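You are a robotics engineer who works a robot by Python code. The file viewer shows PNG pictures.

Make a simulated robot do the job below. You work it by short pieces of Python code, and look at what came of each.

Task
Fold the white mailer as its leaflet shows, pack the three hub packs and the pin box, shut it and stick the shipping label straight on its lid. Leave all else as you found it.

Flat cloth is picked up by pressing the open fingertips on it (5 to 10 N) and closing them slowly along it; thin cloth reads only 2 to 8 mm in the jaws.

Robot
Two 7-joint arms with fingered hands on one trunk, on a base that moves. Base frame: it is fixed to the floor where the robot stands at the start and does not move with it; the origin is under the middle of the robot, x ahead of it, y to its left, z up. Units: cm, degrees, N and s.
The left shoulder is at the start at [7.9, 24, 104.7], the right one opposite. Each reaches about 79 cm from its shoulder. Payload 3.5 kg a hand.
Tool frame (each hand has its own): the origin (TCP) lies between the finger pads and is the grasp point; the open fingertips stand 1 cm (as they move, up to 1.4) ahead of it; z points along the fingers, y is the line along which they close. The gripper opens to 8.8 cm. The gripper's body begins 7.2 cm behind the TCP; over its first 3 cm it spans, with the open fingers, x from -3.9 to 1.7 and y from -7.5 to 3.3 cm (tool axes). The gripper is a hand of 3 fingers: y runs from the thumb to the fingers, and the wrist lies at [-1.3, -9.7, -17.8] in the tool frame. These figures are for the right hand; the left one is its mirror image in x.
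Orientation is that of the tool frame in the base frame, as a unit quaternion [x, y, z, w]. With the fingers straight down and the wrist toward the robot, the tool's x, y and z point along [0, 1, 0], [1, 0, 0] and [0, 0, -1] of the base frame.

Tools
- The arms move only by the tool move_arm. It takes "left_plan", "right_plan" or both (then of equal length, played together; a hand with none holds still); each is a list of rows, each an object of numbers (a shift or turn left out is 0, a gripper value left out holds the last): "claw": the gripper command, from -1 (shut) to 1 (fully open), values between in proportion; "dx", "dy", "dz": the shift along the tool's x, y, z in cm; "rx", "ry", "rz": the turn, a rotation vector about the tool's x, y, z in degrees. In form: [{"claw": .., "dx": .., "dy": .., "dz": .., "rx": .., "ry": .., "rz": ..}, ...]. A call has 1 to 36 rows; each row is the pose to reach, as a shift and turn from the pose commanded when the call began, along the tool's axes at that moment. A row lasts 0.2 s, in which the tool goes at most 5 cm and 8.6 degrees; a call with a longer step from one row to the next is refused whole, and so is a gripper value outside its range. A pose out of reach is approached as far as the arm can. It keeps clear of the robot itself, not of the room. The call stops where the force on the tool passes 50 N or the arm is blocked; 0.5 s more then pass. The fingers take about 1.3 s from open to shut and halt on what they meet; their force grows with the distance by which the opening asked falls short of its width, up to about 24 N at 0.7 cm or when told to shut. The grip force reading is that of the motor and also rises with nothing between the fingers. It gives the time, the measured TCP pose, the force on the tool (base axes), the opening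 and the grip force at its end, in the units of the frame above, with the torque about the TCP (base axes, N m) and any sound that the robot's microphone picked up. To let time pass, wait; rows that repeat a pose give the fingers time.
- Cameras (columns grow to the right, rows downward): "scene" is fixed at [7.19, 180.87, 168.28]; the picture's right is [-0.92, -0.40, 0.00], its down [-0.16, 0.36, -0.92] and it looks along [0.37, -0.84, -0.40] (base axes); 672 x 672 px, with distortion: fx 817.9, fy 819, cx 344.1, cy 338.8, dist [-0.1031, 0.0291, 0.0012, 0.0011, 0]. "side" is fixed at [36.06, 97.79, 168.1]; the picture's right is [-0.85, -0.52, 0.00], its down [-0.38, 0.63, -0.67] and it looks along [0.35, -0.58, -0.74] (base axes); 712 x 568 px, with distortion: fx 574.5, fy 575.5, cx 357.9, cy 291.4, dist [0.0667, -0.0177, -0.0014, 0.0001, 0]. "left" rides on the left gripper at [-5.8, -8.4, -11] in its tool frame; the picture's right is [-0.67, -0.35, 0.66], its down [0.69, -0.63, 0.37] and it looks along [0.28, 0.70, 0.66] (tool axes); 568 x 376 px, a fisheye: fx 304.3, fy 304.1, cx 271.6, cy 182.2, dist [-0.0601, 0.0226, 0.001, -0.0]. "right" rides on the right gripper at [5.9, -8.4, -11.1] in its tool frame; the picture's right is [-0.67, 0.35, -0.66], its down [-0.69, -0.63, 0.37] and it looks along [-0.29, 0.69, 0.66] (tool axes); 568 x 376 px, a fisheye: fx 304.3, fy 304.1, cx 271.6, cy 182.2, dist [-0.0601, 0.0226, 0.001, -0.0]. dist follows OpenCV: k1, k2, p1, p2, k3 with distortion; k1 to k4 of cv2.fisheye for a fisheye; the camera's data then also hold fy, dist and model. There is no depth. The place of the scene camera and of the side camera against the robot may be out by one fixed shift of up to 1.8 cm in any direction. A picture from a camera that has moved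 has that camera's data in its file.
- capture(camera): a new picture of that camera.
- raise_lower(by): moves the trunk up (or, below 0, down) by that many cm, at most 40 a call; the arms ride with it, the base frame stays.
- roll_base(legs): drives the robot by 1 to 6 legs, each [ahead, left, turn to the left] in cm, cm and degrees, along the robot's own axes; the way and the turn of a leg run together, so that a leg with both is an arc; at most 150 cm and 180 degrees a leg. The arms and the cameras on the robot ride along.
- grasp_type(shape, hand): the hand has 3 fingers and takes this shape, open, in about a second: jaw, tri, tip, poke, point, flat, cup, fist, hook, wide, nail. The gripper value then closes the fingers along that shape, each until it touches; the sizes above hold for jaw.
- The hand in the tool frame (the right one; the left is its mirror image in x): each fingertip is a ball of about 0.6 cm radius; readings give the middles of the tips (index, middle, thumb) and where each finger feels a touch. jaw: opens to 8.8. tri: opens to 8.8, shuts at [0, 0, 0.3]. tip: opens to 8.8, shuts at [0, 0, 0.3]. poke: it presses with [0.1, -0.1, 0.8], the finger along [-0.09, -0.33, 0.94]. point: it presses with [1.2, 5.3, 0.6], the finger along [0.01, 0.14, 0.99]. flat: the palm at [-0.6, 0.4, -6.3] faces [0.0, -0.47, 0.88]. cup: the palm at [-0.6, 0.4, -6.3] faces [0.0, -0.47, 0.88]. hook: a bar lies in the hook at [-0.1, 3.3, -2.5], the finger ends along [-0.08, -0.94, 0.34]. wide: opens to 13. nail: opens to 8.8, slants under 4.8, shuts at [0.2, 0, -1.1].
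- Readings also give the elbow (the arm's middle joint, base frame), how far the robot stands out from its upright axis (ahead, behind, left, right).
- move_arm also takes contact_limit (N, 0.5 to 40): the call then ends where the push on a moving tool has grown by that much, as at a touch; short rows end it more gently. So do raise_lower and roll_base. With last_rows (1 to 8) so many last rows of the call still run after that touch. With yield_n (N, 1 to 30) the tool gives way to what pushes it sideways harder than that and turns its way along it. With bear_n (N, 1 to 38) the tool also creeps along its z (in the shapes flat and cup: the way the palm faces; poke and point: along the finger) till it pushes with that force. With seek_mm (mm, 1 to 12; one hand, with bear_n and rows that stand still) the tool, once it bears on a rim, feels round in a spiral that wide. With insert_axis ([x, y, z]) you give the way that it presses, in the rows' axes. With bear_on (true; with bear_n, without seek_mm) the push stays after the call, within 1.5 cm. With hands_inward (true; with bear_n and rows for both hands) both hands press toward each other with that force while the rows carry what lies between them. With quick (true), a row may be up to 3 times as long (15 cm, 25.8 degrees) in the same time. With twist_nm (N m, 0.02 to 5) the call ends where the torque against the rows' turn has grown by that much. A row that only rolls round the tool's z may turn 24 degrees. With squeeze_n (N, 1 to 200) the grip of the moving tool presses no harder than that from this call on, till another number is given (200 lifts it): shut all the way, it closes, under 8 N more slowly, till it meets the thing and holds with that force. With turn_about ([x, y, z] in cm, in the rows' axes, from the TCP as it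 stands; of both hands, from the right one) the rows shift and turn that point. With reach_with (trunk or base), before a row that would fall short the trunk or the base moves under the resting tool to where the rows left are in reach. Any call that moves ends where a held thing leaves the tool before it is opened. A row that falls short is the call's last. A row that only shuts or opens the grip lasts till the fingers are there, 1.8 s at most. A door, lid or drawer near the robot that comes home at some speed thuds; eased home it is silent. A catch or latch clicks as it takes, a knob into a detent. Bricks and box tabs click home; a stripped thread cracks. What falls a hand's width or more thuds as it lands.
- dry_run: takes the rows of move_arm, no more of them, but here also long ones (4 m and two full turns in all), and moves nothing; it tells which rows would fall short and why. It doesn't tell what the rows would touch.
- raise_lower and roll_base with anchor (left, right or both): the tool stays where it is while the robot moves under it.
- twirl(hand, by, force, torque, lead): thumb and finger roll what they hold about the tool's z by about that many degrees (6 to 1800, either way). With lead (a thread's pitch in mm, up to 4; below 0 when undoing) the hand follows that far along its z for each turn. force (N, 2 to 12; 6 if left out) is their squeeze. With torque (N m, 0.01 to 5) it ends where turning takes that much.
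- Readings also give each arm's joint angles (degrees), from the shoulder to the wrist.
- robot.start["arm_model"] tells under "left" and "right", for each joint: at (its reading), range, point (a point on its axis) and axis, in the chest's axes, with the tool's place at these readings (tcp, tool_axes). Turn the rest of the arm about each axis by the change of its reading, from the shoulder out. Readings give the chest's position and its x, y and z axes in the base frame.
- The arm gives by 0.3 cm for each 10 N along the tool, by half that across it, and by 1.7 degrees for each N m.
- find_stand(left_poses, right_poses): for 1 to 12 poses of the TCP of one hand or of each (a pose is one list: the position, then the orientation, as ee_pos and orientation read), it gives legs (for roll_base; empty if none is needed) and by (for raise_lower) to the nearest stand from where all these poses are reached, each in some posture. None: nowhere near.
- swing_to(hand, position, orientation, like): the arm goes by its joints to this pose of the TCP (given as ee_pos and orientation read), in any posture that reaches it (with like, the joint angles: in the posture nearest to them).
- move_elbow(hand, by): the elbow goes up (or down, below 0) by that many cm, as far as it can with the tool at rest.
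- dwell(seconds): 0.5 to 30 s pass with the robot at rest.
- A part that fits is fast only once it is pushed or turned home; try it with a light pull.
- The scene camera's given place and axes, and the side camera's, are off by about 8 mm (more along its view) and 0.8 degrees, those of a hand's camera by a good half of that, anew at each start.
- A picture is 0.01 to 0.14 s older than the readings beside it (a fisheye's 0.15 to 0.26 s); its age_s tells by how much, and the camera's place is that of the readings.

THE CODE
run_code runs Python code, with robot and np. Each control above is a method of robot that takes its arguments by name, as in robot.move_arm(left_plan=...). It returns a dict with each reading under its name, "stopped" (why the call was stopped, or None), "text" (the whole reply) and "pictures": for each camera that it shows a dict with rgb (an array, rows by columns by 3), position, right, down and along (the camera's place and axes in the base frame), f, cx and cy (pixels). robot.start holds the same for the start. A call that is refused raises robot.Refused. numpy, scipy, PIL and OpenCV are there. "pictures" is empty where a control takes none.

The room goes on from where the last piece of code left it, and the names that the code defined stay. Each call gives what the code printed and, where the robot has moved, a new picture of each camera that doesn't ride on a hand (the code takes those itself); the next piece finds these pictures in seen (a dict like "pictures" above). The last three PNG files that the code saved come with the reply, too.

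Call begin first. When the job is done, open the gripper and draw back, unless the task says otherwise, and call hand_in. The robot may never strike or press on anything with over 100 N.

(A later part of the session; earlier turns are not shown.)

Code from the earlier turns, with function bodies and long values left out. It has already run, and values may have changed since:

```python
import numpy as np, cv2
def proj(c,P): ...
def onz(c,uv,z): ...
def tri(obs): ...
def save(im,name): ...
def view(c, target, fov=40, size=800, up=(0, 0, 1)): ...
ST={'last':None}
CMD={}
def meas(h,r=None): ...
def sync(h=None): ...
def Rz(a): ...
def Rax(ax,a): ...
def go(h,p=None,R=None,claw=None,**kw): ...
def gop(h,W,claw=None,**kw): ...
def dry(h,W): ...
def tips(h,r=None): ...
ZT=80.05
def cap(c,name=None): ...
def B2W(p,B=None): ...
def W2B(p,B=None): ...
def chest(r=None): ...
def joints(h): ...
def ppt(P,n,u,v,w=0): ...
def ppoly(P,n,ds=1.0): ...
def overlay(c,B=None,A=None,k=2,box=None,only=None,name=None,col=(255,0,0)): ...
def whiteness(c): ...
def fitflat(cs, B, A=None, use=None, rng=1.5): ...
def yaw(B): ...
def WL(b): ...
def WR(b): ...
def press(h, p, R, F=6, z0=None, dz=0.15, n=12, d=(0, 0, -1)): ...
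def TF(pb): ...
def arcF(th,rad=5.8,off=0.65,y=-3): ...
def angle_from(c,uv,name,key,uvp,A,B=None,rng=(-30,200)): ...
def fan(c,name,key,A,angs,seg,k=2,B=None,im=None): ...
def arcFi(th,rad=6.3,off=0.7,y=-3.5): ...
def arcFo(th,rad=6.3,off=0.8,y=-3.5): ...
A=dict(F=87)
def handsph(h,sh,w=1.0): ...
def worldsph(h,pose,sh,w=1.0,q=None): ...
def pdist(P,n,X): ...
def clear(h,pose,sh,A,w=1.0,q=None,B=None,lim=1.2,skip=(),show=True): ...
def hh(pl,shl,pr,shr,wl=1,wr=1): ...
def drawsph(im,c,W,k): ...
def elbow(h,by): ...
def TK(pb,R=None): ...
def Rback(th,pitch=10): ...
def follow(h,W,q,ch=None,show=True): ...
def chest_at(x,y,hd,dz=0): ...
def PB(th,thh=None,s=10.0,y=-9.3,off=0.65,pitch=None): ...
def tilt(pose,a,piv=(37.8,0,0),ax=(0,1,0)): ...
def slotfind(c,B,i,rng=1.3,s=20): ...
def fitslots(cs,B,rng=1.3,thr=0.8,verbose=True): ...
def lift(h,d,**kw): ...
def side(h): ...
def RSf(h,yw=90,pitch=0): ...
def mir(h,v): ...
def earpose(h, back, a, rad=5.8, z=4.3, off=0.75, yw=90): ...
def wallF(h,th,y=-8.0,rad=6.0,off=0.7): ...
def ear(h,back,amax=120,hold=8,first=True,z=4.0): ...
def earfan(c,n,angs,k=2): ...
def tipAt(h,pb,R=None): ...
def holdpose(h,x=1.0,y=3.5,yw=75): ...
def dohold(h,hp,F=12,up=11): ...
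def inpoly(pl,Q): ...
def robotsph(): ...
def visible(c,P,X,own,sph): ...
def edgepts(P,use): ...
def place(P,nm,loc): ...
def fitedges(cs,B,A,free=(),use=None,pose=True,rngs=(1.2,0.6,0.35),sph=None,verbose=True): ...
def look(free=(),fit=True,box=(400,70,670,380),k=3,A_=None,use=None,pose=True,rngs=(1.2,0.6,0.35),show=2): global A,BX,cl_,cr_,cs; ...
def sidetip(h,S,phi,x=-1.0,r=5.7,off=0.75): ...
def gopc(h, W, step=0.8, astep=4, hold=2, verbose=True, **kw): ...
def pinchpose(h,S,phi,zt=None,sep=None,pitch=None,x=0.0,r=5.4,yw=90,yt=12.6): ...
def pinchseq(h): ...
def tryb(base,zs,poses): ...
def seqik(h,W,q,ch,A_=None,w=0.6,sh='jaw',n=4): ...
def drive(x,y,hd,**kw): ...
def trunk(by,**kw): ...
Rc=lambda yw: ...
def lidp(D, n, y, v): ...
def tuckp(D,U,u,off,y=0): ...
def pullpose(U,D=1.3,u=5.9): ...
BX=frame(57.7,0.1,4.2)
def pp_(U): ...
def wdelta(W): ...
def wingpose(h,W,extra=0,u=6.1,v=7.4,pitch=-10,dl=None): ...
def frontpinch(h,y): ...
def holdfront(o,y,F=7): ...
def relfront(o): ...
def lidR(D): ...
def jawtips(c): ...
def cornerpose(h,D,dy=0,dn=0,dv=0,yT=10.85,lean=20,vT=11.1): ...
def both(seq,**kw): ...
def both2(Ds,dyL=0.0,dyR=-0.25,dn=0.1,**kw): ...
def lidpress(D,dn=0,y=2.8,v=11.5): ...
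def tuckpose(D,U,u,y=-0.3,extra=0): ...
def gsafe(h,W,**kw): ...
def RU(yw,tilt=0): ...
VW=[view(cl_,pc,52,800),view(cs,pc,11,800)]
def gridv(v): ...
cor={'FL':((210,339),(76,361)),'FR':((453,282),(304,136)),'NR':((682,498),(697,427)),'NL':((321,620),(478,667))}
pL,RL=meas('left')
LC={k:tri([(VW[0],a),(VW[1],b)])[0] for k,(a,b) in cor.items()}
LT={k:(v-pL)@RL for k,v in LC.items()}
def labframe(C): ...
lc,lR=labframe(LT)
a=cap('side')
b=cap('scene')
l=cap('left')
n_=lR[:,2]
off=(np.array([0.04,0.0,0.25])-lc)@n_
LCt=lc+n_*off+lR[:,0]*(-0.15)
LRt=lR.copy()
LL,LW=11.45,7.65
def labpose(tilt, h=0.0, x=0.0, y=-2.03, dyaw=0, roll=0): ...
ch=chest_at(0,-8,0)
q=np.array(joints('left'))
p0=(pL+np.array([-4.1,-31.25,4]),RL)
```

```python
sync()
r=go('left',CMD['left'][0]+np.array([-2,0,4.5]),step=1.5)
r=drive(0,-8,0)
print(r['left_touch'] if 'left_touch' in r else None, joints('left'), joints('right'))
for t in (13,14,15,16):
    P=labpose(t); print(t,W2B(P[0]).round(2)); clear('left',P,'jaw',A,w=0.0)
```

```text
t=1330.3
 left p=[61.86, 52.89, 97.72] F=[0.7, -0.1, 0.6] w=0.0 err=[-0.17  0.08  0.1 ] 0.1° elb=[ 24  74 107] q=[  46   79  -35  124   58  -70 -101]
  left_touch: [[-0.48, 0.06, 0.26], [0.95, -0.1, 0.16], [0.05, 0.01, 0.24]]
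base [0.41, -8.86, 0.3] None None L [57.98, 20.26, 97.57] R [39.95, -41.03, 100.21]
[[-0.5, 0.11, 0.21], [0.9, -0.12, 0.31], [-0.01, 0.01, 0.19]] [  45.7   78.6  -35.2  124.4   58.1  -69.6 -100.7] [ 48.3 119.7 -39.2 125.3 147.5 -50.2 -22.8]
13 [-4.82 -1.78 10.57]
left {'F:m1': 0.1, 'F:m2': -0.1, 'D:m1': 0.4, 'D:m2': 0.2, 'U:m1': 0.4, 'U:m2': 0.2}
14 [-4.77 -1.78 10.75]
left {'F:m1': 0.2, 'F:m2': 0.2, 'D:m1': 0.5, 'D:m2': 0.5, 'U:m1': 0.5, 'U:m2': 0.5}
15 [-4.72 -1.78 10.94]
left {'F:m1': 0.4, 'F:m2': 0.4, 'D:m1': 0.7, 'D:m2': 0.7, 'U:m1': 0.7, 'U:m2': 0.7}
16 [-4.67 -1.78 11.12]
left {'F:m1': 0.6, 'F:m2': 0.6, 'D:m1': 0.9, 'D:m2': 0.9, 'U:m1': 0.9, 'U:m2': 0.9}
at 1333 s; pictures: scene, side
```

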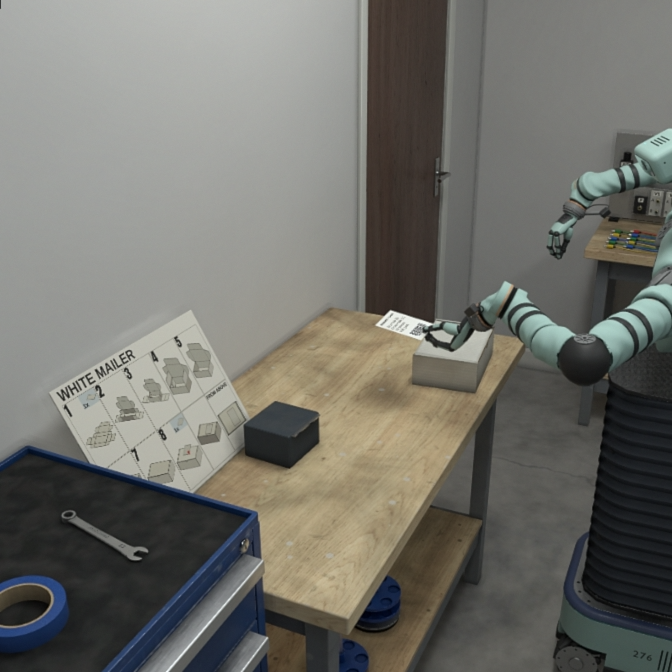

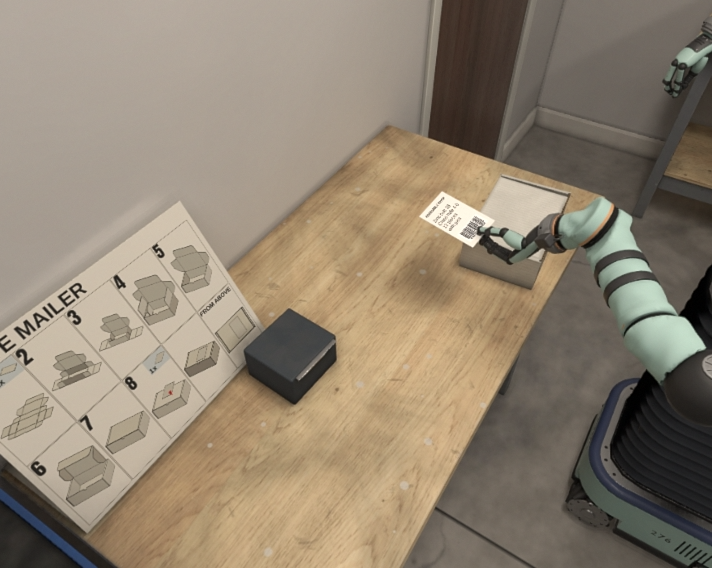

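```python
def pinpose(h=0,yw=70,pitch=0,x=4.9,y=-2.03):
    R=RSf('right',yw,pitch); t=np.array([0.49,0.19,0.34])
    return (B2W([x,y,8.1+0.22+0.6+h])-R@t,R)
ch=chest()
q=np.array(joints('right'))
for yw in (70,85):
    print(yw); seqik('right',[CMD['right'],pinpose(8,yw,y=-10),pinpose(4,yw),pinpose(0,yw)],q,ch,w=0.0)
    print(hh(labpose(15),'jaw',pinpose(0,yw),'jaw',0,0))
    P=pinpose(0,yw); print(W2B(P[0]+np.array([[0.49,0.19,0.34],[-0.93,-0.11,0.28],[-0.03,-0.69,0.13]])@P[1].T).round(2))
seqik('left',[CMD['left'],labpose(15,5,y=8),labpose(15,4),labpose(15,0),labpose(15,1,x=-5)],np.array(joints('left')),ch,w=0.0)
dry('left',[labpose(15,5,y=8),labpose(15,4),labpose(15,0),labpose(15,1,x=-5)])
dry('right',[pinpose(8,70,y=-10),pinpose(4,70),pinpose(0,70)])
```

```text
70
[ 40.  -41.  100.2] [ 56. 117. -46. 126. 144. -52. -20.] e 0.0 mg 18 elb [  9. -61. 123.] hand 30.6 SR arm 45.8 SR
[62.8 -9.5 97.3] [ 88.  27. -44.  57. 113. -90.  -7.] e 0.0 mg 50 elb [ 39. -35. 108.] hand 8.2 RR arm 23.1 RR
[62.1 -1.5 93.3] [ 88.  12. -38.  47.  99. -86.  -9.] e 0.0 mg 35 elb [ 38. -28. 106.] hand 4.3 D arm 17.1 RR
[62.1 -1.5 89.3] [ 84.  10. -37.  45.  95. -83. -13.] e 0.0 mg 33 elb [ 38. -28. 104.] hand 0.3 D arm 14.0 RR
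(6.8, 'flange', 'cam')
[[ 4.9  -2.03  8.92]
 [ 6.13 -2.8   8.98]
 [ 5.09 -3.03  9.13]]
85
[ 40.  -41.  100.2] [ 56. 117. -46. 126. 144. -52. -20.] e 0.0 mg 18 elb [  9. -61. 123.] hand 30.6 SR arm 45.8 SR
[62.9 -9.4 97.3] [  91.   20.  -37.   42.  120. -102.  -24.] e 0.0 mg 40 elb [ 39. -32. 109.] hand 8.2 RR arm 22.7 SR
[62.2 -1.4 93.3] [ 95.   4. -25.  24. 101. -96. -32.] e 0.0 mg 22 elb [ 38. -24. 109.] hand 4.3 D arm 17.9 SR
[62.2 -1.4 89.3] [ 92.   1. -21.  20.  95. -92. -38.] e 0.0 mg 18 elb [ 37. -23. 108.] hand 0.3 D arm 14.8 RR
(7.8, 't2', 'i1')
[[ 4.9  -2.03  8.92]
 [ 6.29 -2.45  8.98]
 [ 5.34 -2.95  9.13]]
[58.  20.3 97.6] [  46.   79.  -37.  124.   57.  -68. -100.] e 0.0 mg 20 elb [ 21.  42. 107.] hand 8.9 SL arm 18.3 SL
[51.2  8.2 96. ] [  86.   62.  -69.  128.   95. -112.  -59.] e 0.0 mg 16 elb [ 33.  33. 113.] hand 5.1 F arm 21.2 F
[52.1 -1.8 95. ] [ 104.   45.  -87.  116.   96. -104.  -50.] e 0.0 mg 28 elb [ 38.  23. 117.] hand 4.2 F arm 20.3 F
[52.1 -1.8 91. ] [ 100.   42.  -90.  115.   90. -101.  -49.] e 0.0 mg 29 elb [ 38.  22. 115.] hand 0.4 F arm 16.7 F
[47.1 -2.2 92. ] [ 106.   42.  -93.  125.   94. -104.  -38.] e 0.0 mg 19 elb [ 38.  21. 117.] hand 3.2 F arm 20.4 F
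every row is in reach
left fingertips at the last pose, as now bent (base frame): [[47.3, -1.9, 91.5], [47.4, -3.2, 91.5], [47.5, -2.3, 92.3]]
every row is in reach
right fingertips at the last pose, as now bent (base frame): [[61.6, -1.3, 88.9], [62.9, -1.9, 88.9], [61.9, -2.2, 89.0]]
at 1333 s; pictures: scene, side
```

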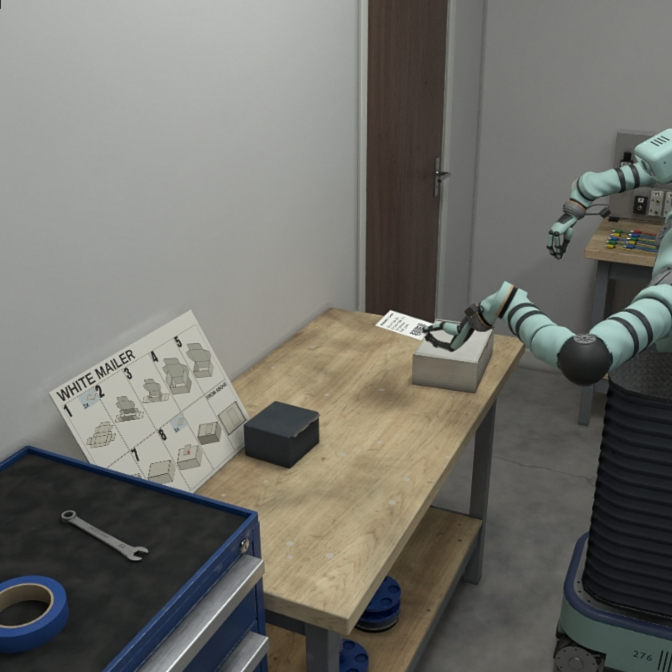

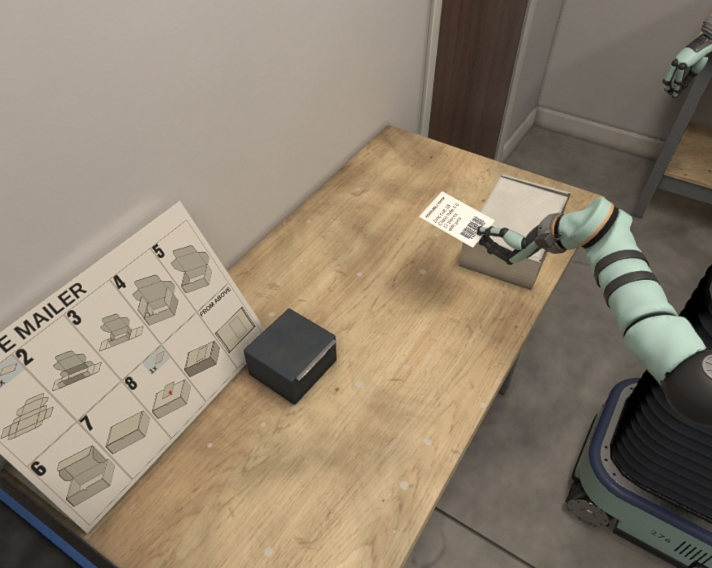

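```python
r=gop('left',[labpose(15,5.5,y=8),labpose(15,4.5),labpose(15,2.5)],step=1.6,astep=4,hold=2)
r=gop('right',[pinpose(10,70,y=-14),pinpose(7,70,y=-6)],step=2.5,astep=5,hold=2)
cl_=cap('left'); cr_=cap('right'); cs=cap('side')
def labcorners(pose=None):
    p,R=pose or meas('left')
    return np.array([p+R@(LCt+LRt@np.array([sx*LL/2,sy*LW/2,0])) for sx,sy in ((1,1),(1,-1),(-1,-1),(-1,1))])
def draw(v,P,col=(255,0,0)):
    uv=proj(v,P); cv2.polylines(v['rgb'],[np.round(uv*8).astype(np.int32)],True,col,1,cv2.LINE_AA,3)
tg=B2W([[5.72,1.8,8.1],[5.72,-5.85,8.1],[-5.72,-5.85,8.1],[-5.72,1.8,8.1]])
def show3(fovs=(70,80,13)):
    global VW
    VW=[view(c,B2W([0,-2,9]),f,900) for c,f in zip((cl_,cr_,cs),fovs)]
    for v,n in zip(VW,'abc'):
        w=dict(v); w['rgb']=v['rgb'].copy(); draw(w,labcorners()); draw(w,tg,(0,160,0)); save(w['rgb'],n+'.png')
show3()
```

```text
t=1337.8
 left p=[52.03, -1.85, 93.51] F=[0.05, 0.06, 0.04] w=0.0 err=[-0.04 -0.04  0.02] 0.3° elb=[ 37  24 107] q=[  84   40  -67  116   96 -127  -48]
  left_touch: [[-0.4, 0.1, 0.16], [0.96, -0.06, 0.31], [0.09, -0.04, 0.12]]
t=1342.8
 right p=[62.59, -5.61, 96.41] F=[0.2, -0.05, -0.27] w=0.01 err=[ 0.15 -0.11  0.1 ] 0.2° elb=[ 39 -33 109] q=[ 92  24 -51  55 114 -83  -7]
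  left_touch: [[-0.44, 0.08, 0.23], [0.94, -0.14, 0.33], [0.09, -0.06, 0.38]]
at 1343 s; pictures: scene, side, a.png, b.png, c.png
```

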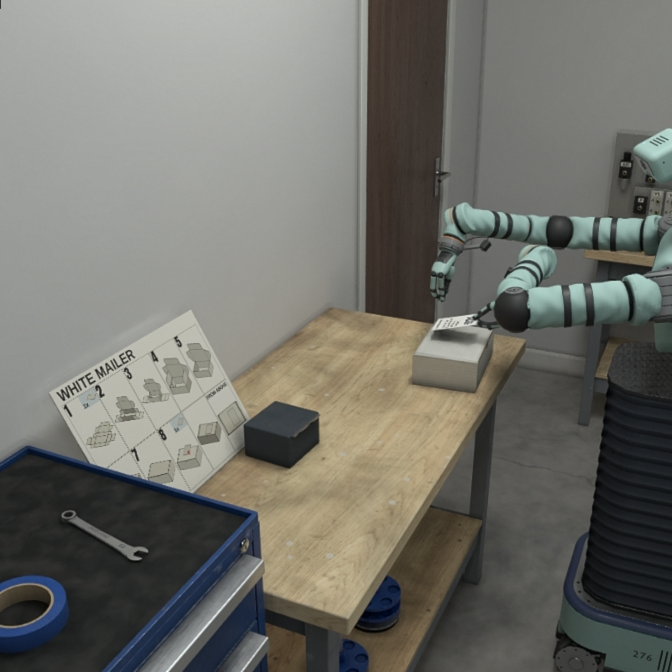

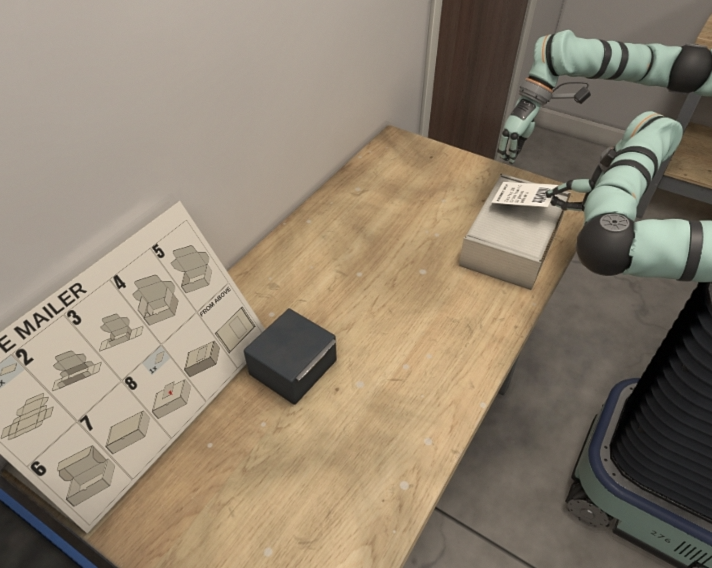

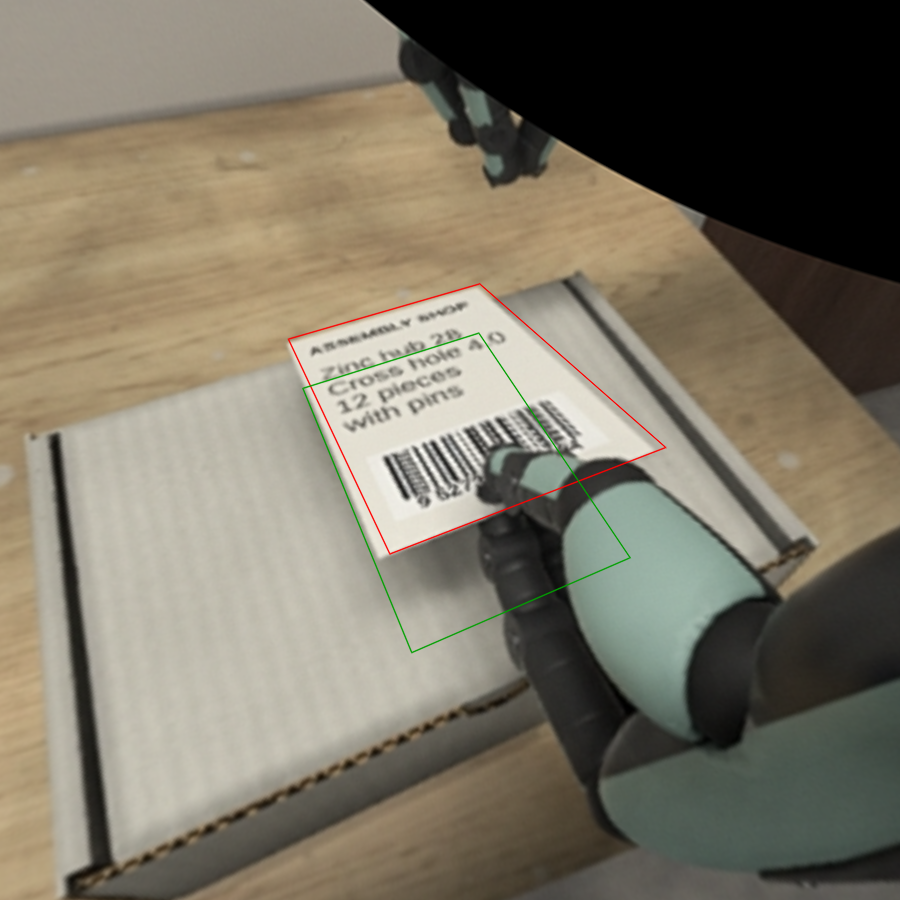

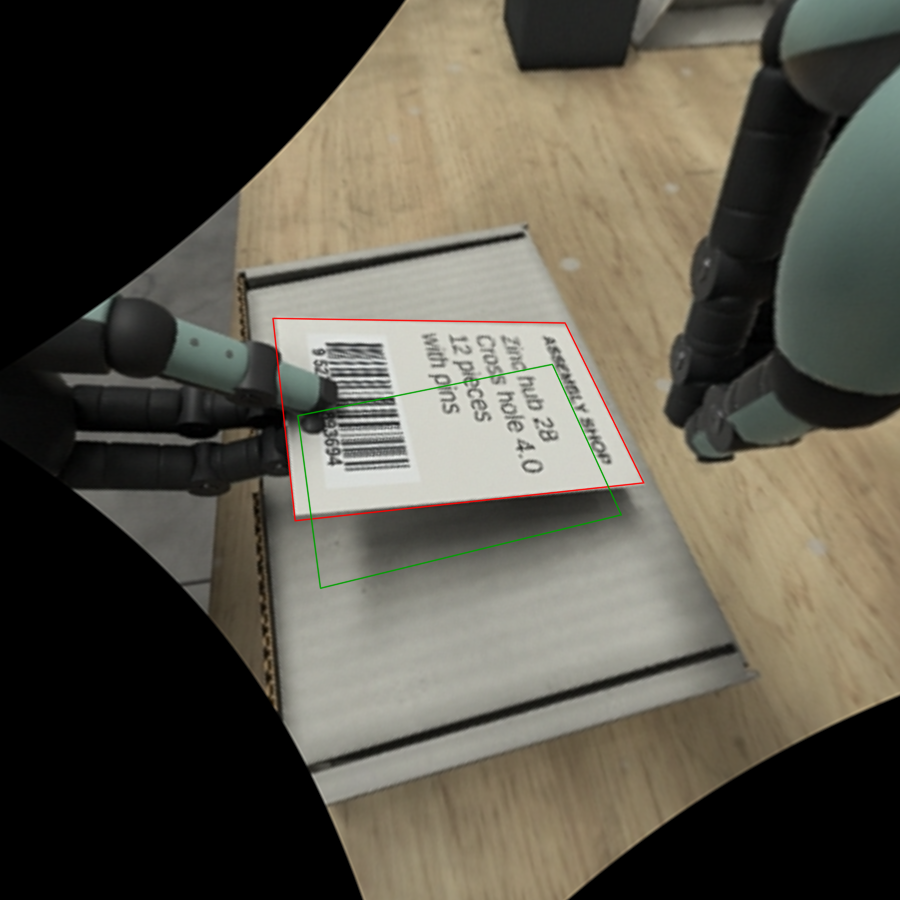

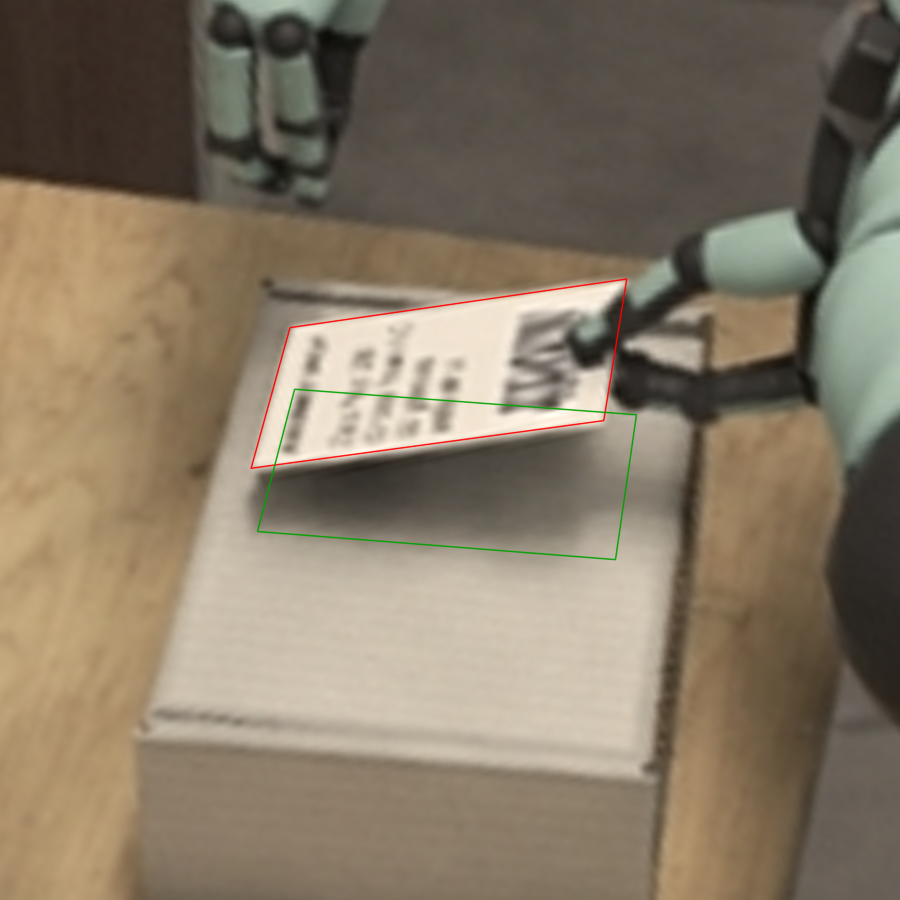

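```python
def planeview(c,O,Rm,x0,x1,y0,y1,s=30):
    xs=np.arange(x1,x0,-1/s); ys=np.arange(y1,y0,-1/s); X,Y=np.meshgrid(xs,ys,indexing='ij')
    P=O+X[...,None]*Rm[:,0]+Y[...,None]*Rm[:,1]; uv=proj(c,P).astype(np.float32)
    return np.ascontiguousarray(cv2.remap(c['rgb'],uv[...,0],uv[...,1],cv2.INTER_CUBIC))
def rect(im,x1,y1,s,xa,xb,ya,yb,col=(255,0,0)):
    P=np.array([[(y1-y)*s,(x1-x)*s] for x,y in ((xa,ya),(xa,yb),(xb,yb),(xb,ya))]); cv2.polylines(im,[np.round(P*8).astype(np.int32)],True,col,1,cv2.LINE_AA,3)
ims=[]
for c in (cl_,cr_,cs):
    im=planeview(c,B2W([0,0,8.1]),BX[1],-10,10,-15,15,30); rect(im,10,15,30,-7.5,7.5,-12,12); ims.append(im)
save(np.vstack([np.hstack(ims[:2]),np.hstack([ims[2],ims[2]*0])]),'a.png')
p,R=meas('left'); ims=[]
for c in (cl_,cr_,cs):
    im=planeview(c,p+R@LCt,R@LRt,-7,7,-5,5,60); rect(im,7,5,60,-LL/2,LL/2,-LW/2,LW/2); ims.append(im)
save(np.hstack(ims),'b.png')
```

```text
at 1343 s; pictures: a.png, b.png
```

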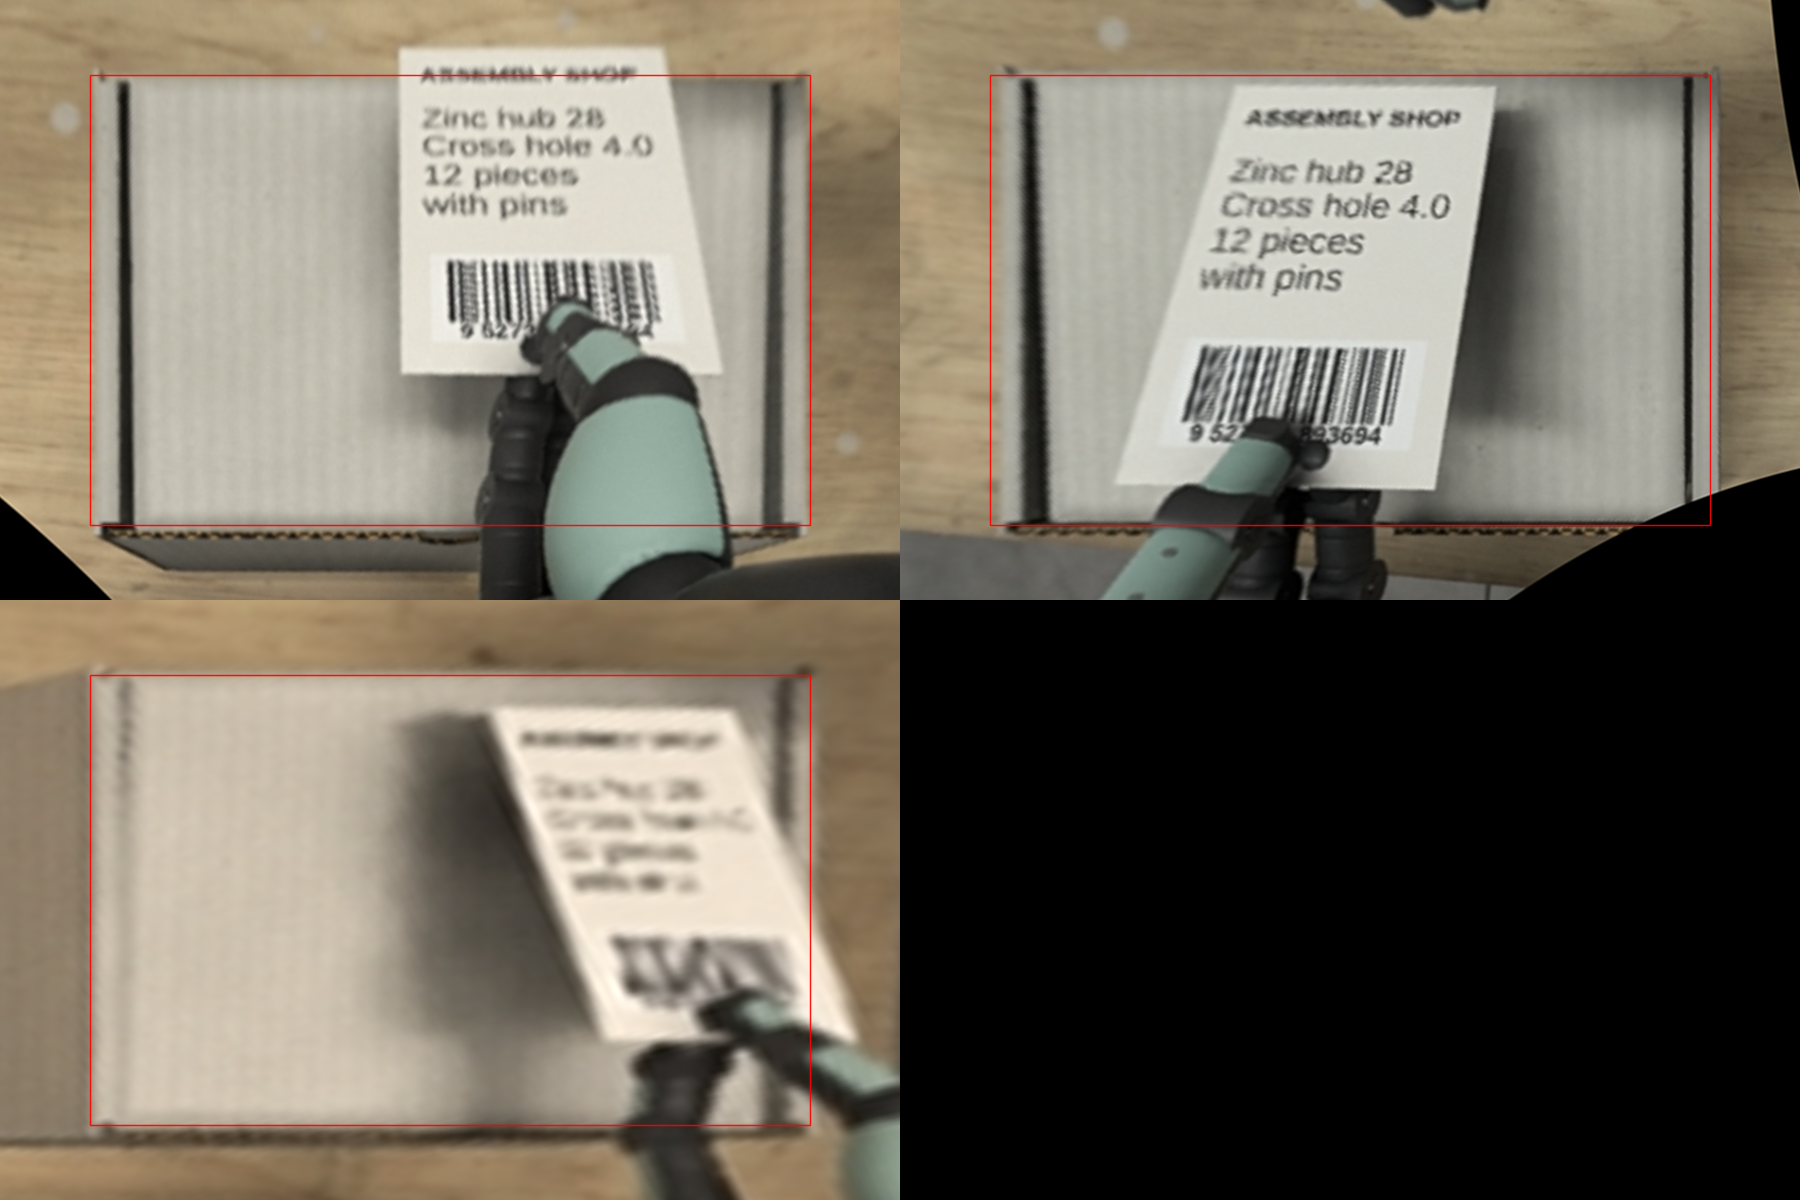

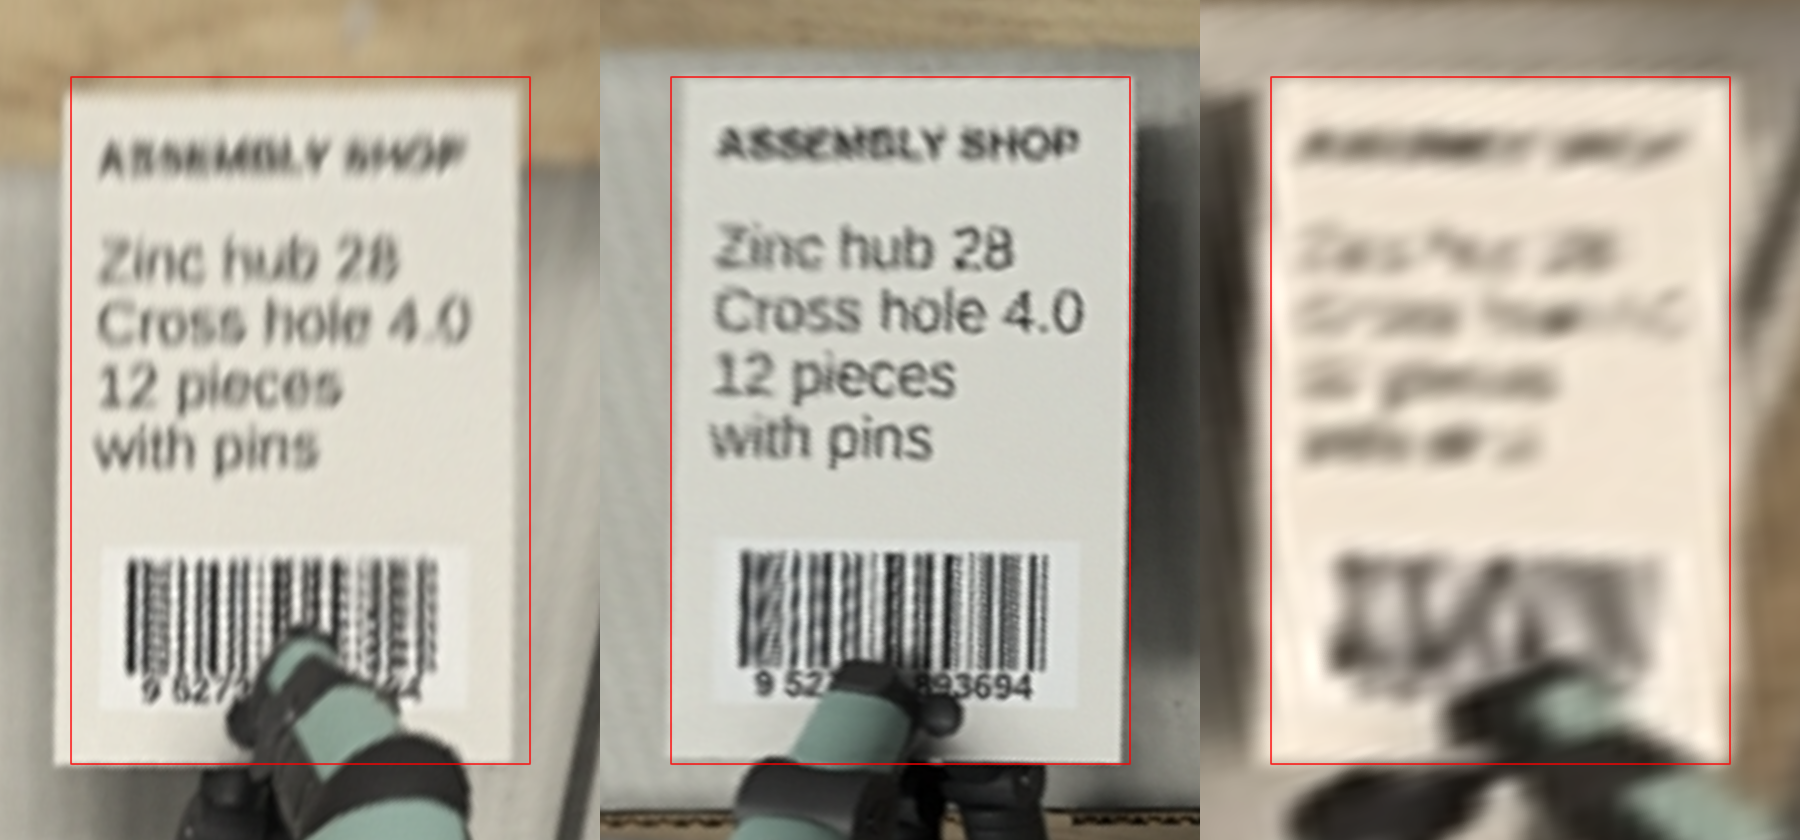

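```python
LY,LDY=-2.2,0.7
r=gop('left',[labpose(15,2.0,y=LY,dyaw=LDY),labpose(15,0.6,y=LY,dyaw=LDY)],step=0.4,astep=1,hold=3)
print(r['left_mean force'], W2B(labcorners()).round(2))
r=gop('left',[labpose(15,0.2,y=LY,dyaw=LDY)],step=0.15,astep=1,hold=3)
print(r['left_mean force'], r.get('left_touch'), W2B(labcorners()).round(2))
cl_=cap('left'); cr_=cap('right'); cs=cap('side'); show3((60,65,11))
```

```text
t=1345.2
 left p=[52.23, -2.08, 91.49] F=[0.0, 0.19, -0.21] w=0.0 err=[ 0.14  0.03 -0.1 ] 0.2° elb=[ 37  23 106] q=[  82   38  -68  115   94 -127  -46]
  left_touch: [[-0.48, 0.2, 0.14], [0.92, -0.1, 0.29], [0.05, 0.03, 0.27]]
[0.0, 0.19, -0.21] [[ 5.81  1.67  8.59]
 [ 5.92 -5.98  8.58]
 [-5.14 -6.15 11.56]
 [-5.25  1.5  11.57]]
t=1346.5
 left p=[52.27, -2.26, 91.06] F=[-0.11, -0.5, -0.23] w=0.0 err=[ 0.18 -0.15 -0.13] 0.2° elb=[ 37  23 105] q=[  82   37  -68  114   93 -127  -47]
  left_touch: [[-0.52, 0.12, 0.19], [0.94, -0.11, 0.27], [0.08, 0.03, 0.3]]
[-0.11, -0.5, -0.23] [[-0.52, 0.12, 0.19], [0.94, -0.11, 0.27], [0.08, 0.03, 0.3]] [[ 5.83  1.48  8.16]
 [ 5.94 -6.16  8.15]
 [-5.11 -6.33 11.13]
 [-5.22  1.32 11.14]]
at 1347 s; pictures: scene, side, a.png, b.png, c.png
```

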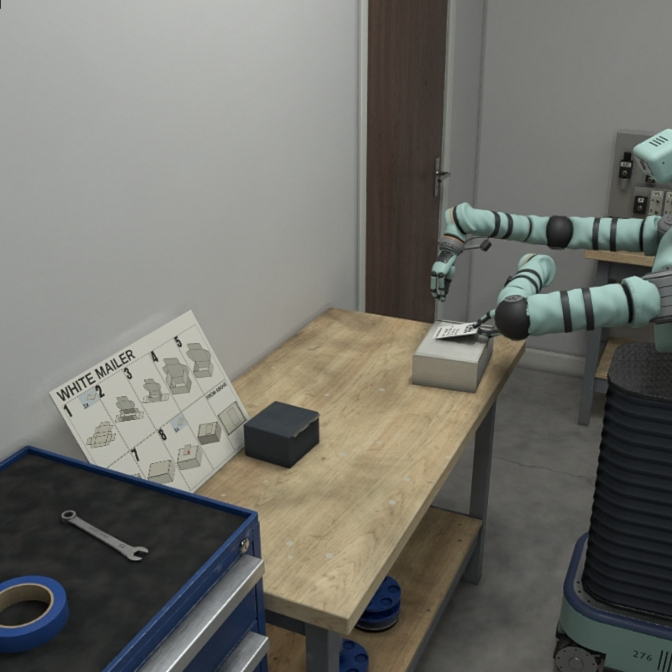

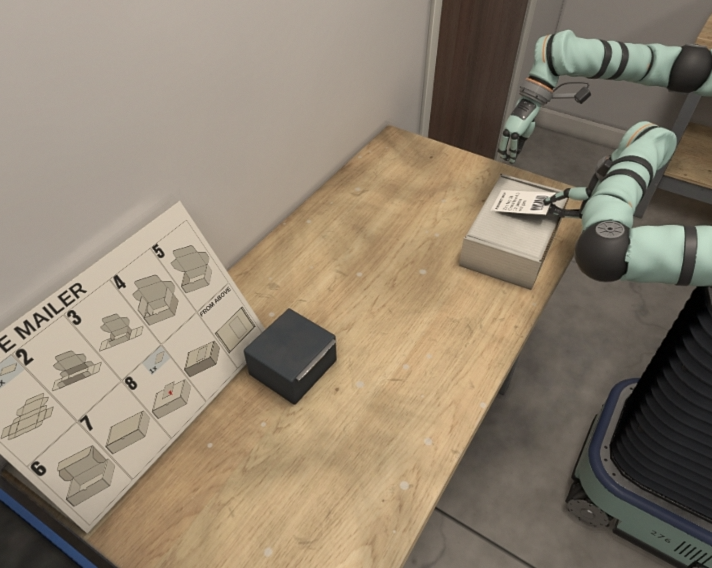

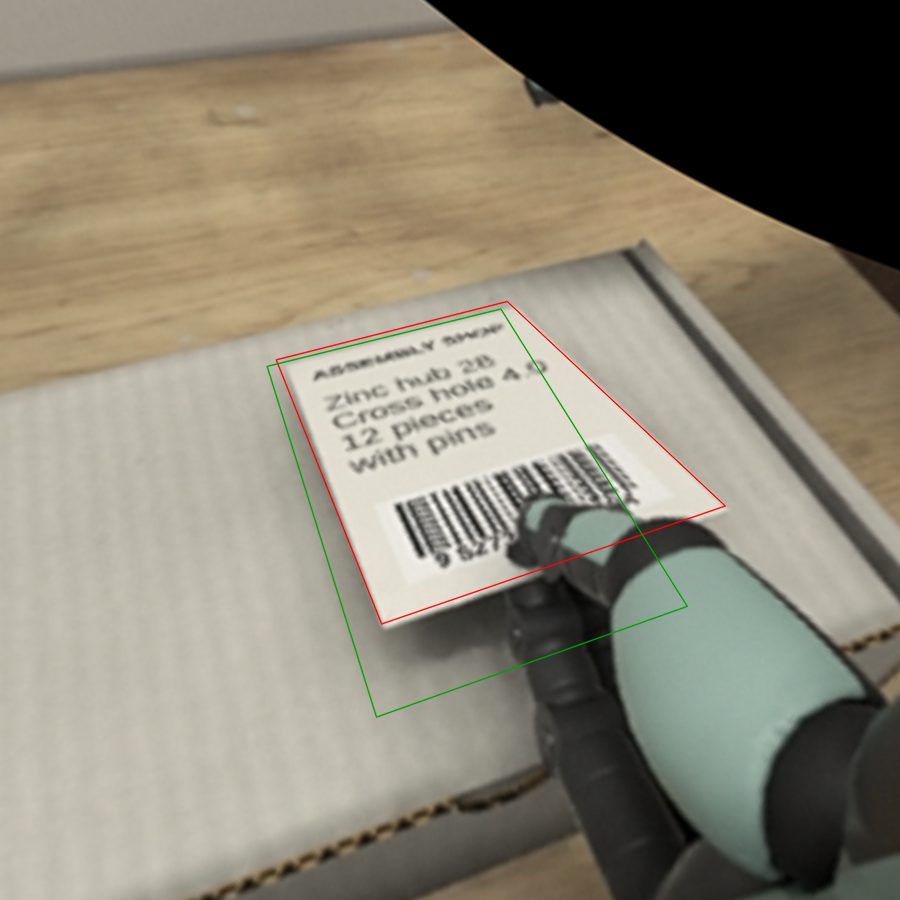

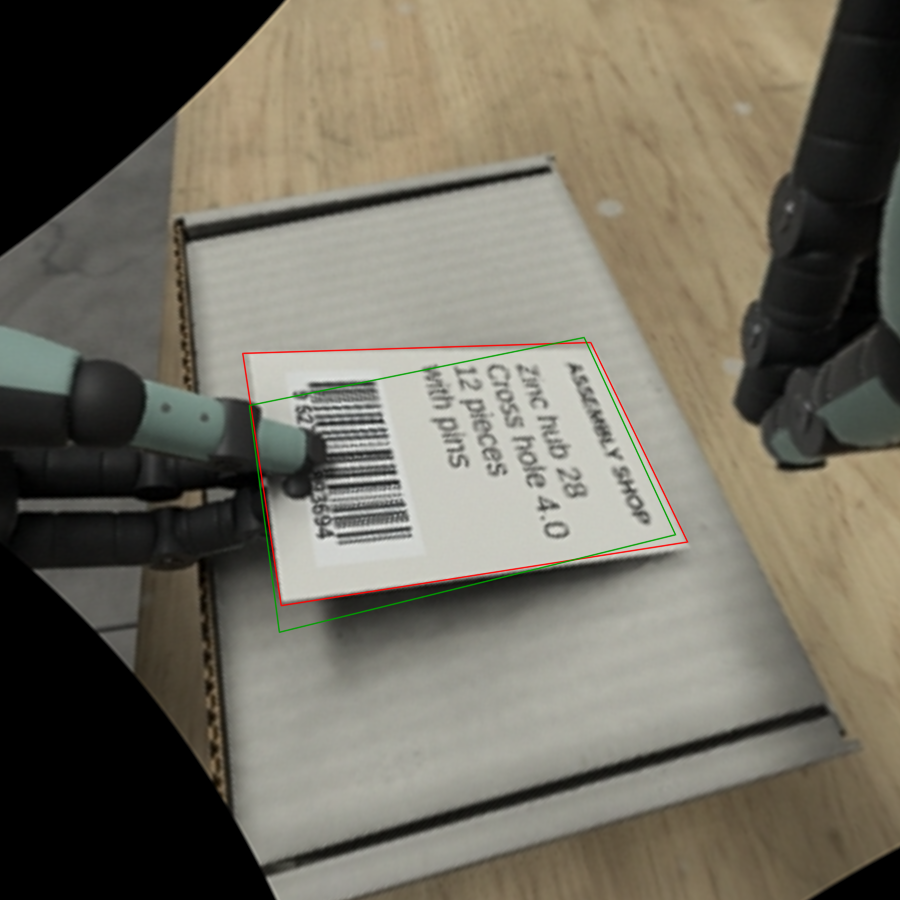

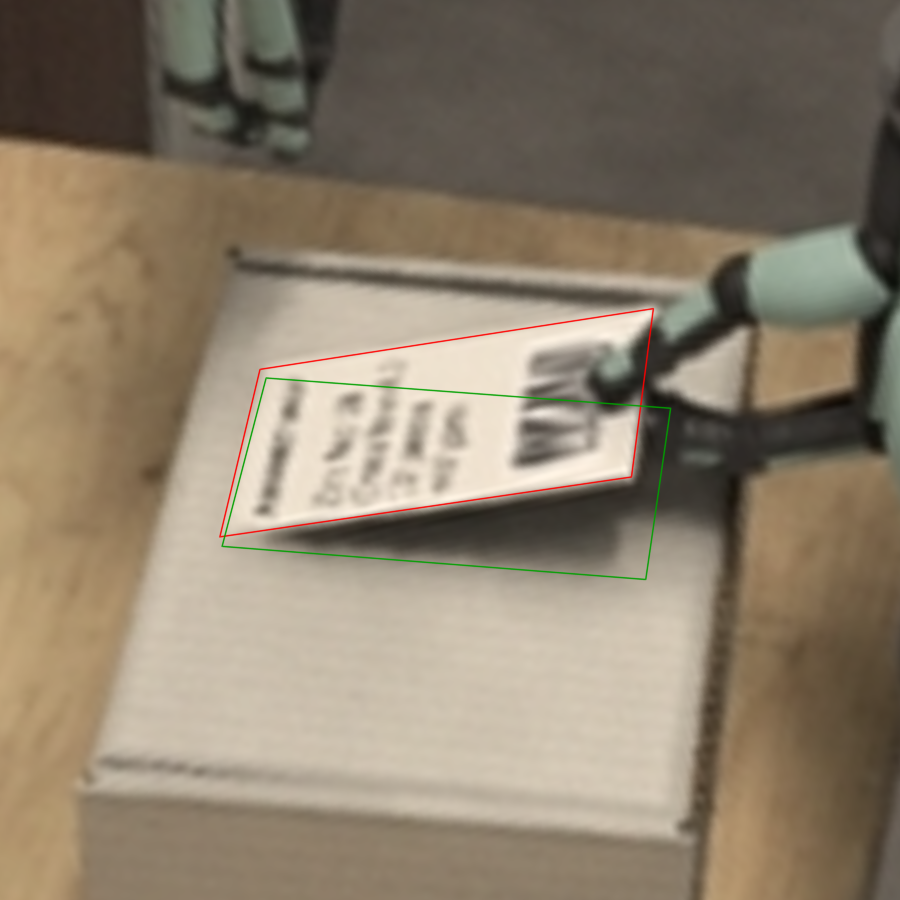

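```python
def lidviews(cs_,s=40,x0=-9,x1=9,y0=-13,y1=13,z=8.1,lab=True):
    ims=[]
    for c in cs_:
        im=planeview(c,B2W([0,0,z]),BX[1],x0,x1,y0,y1,s); 
        im=np.clip((im.astype(float)-110)*1.9,0,255).astype(np.uint8)
        if lab: rect(im,x1,y1,s,-7.5,7.5,-12,12); rect(im,x1,y1,s,-5.72,5.72,-5.85,1.8,(0,160,0))
        ims.append(im)
    return ims
for im,n in zip(lidviews((cl_,cr_,cs),60),'abc'): save(im,n+'.png')
```

```text
at 1347 s; pictures: a.png, b.png, c.png
```

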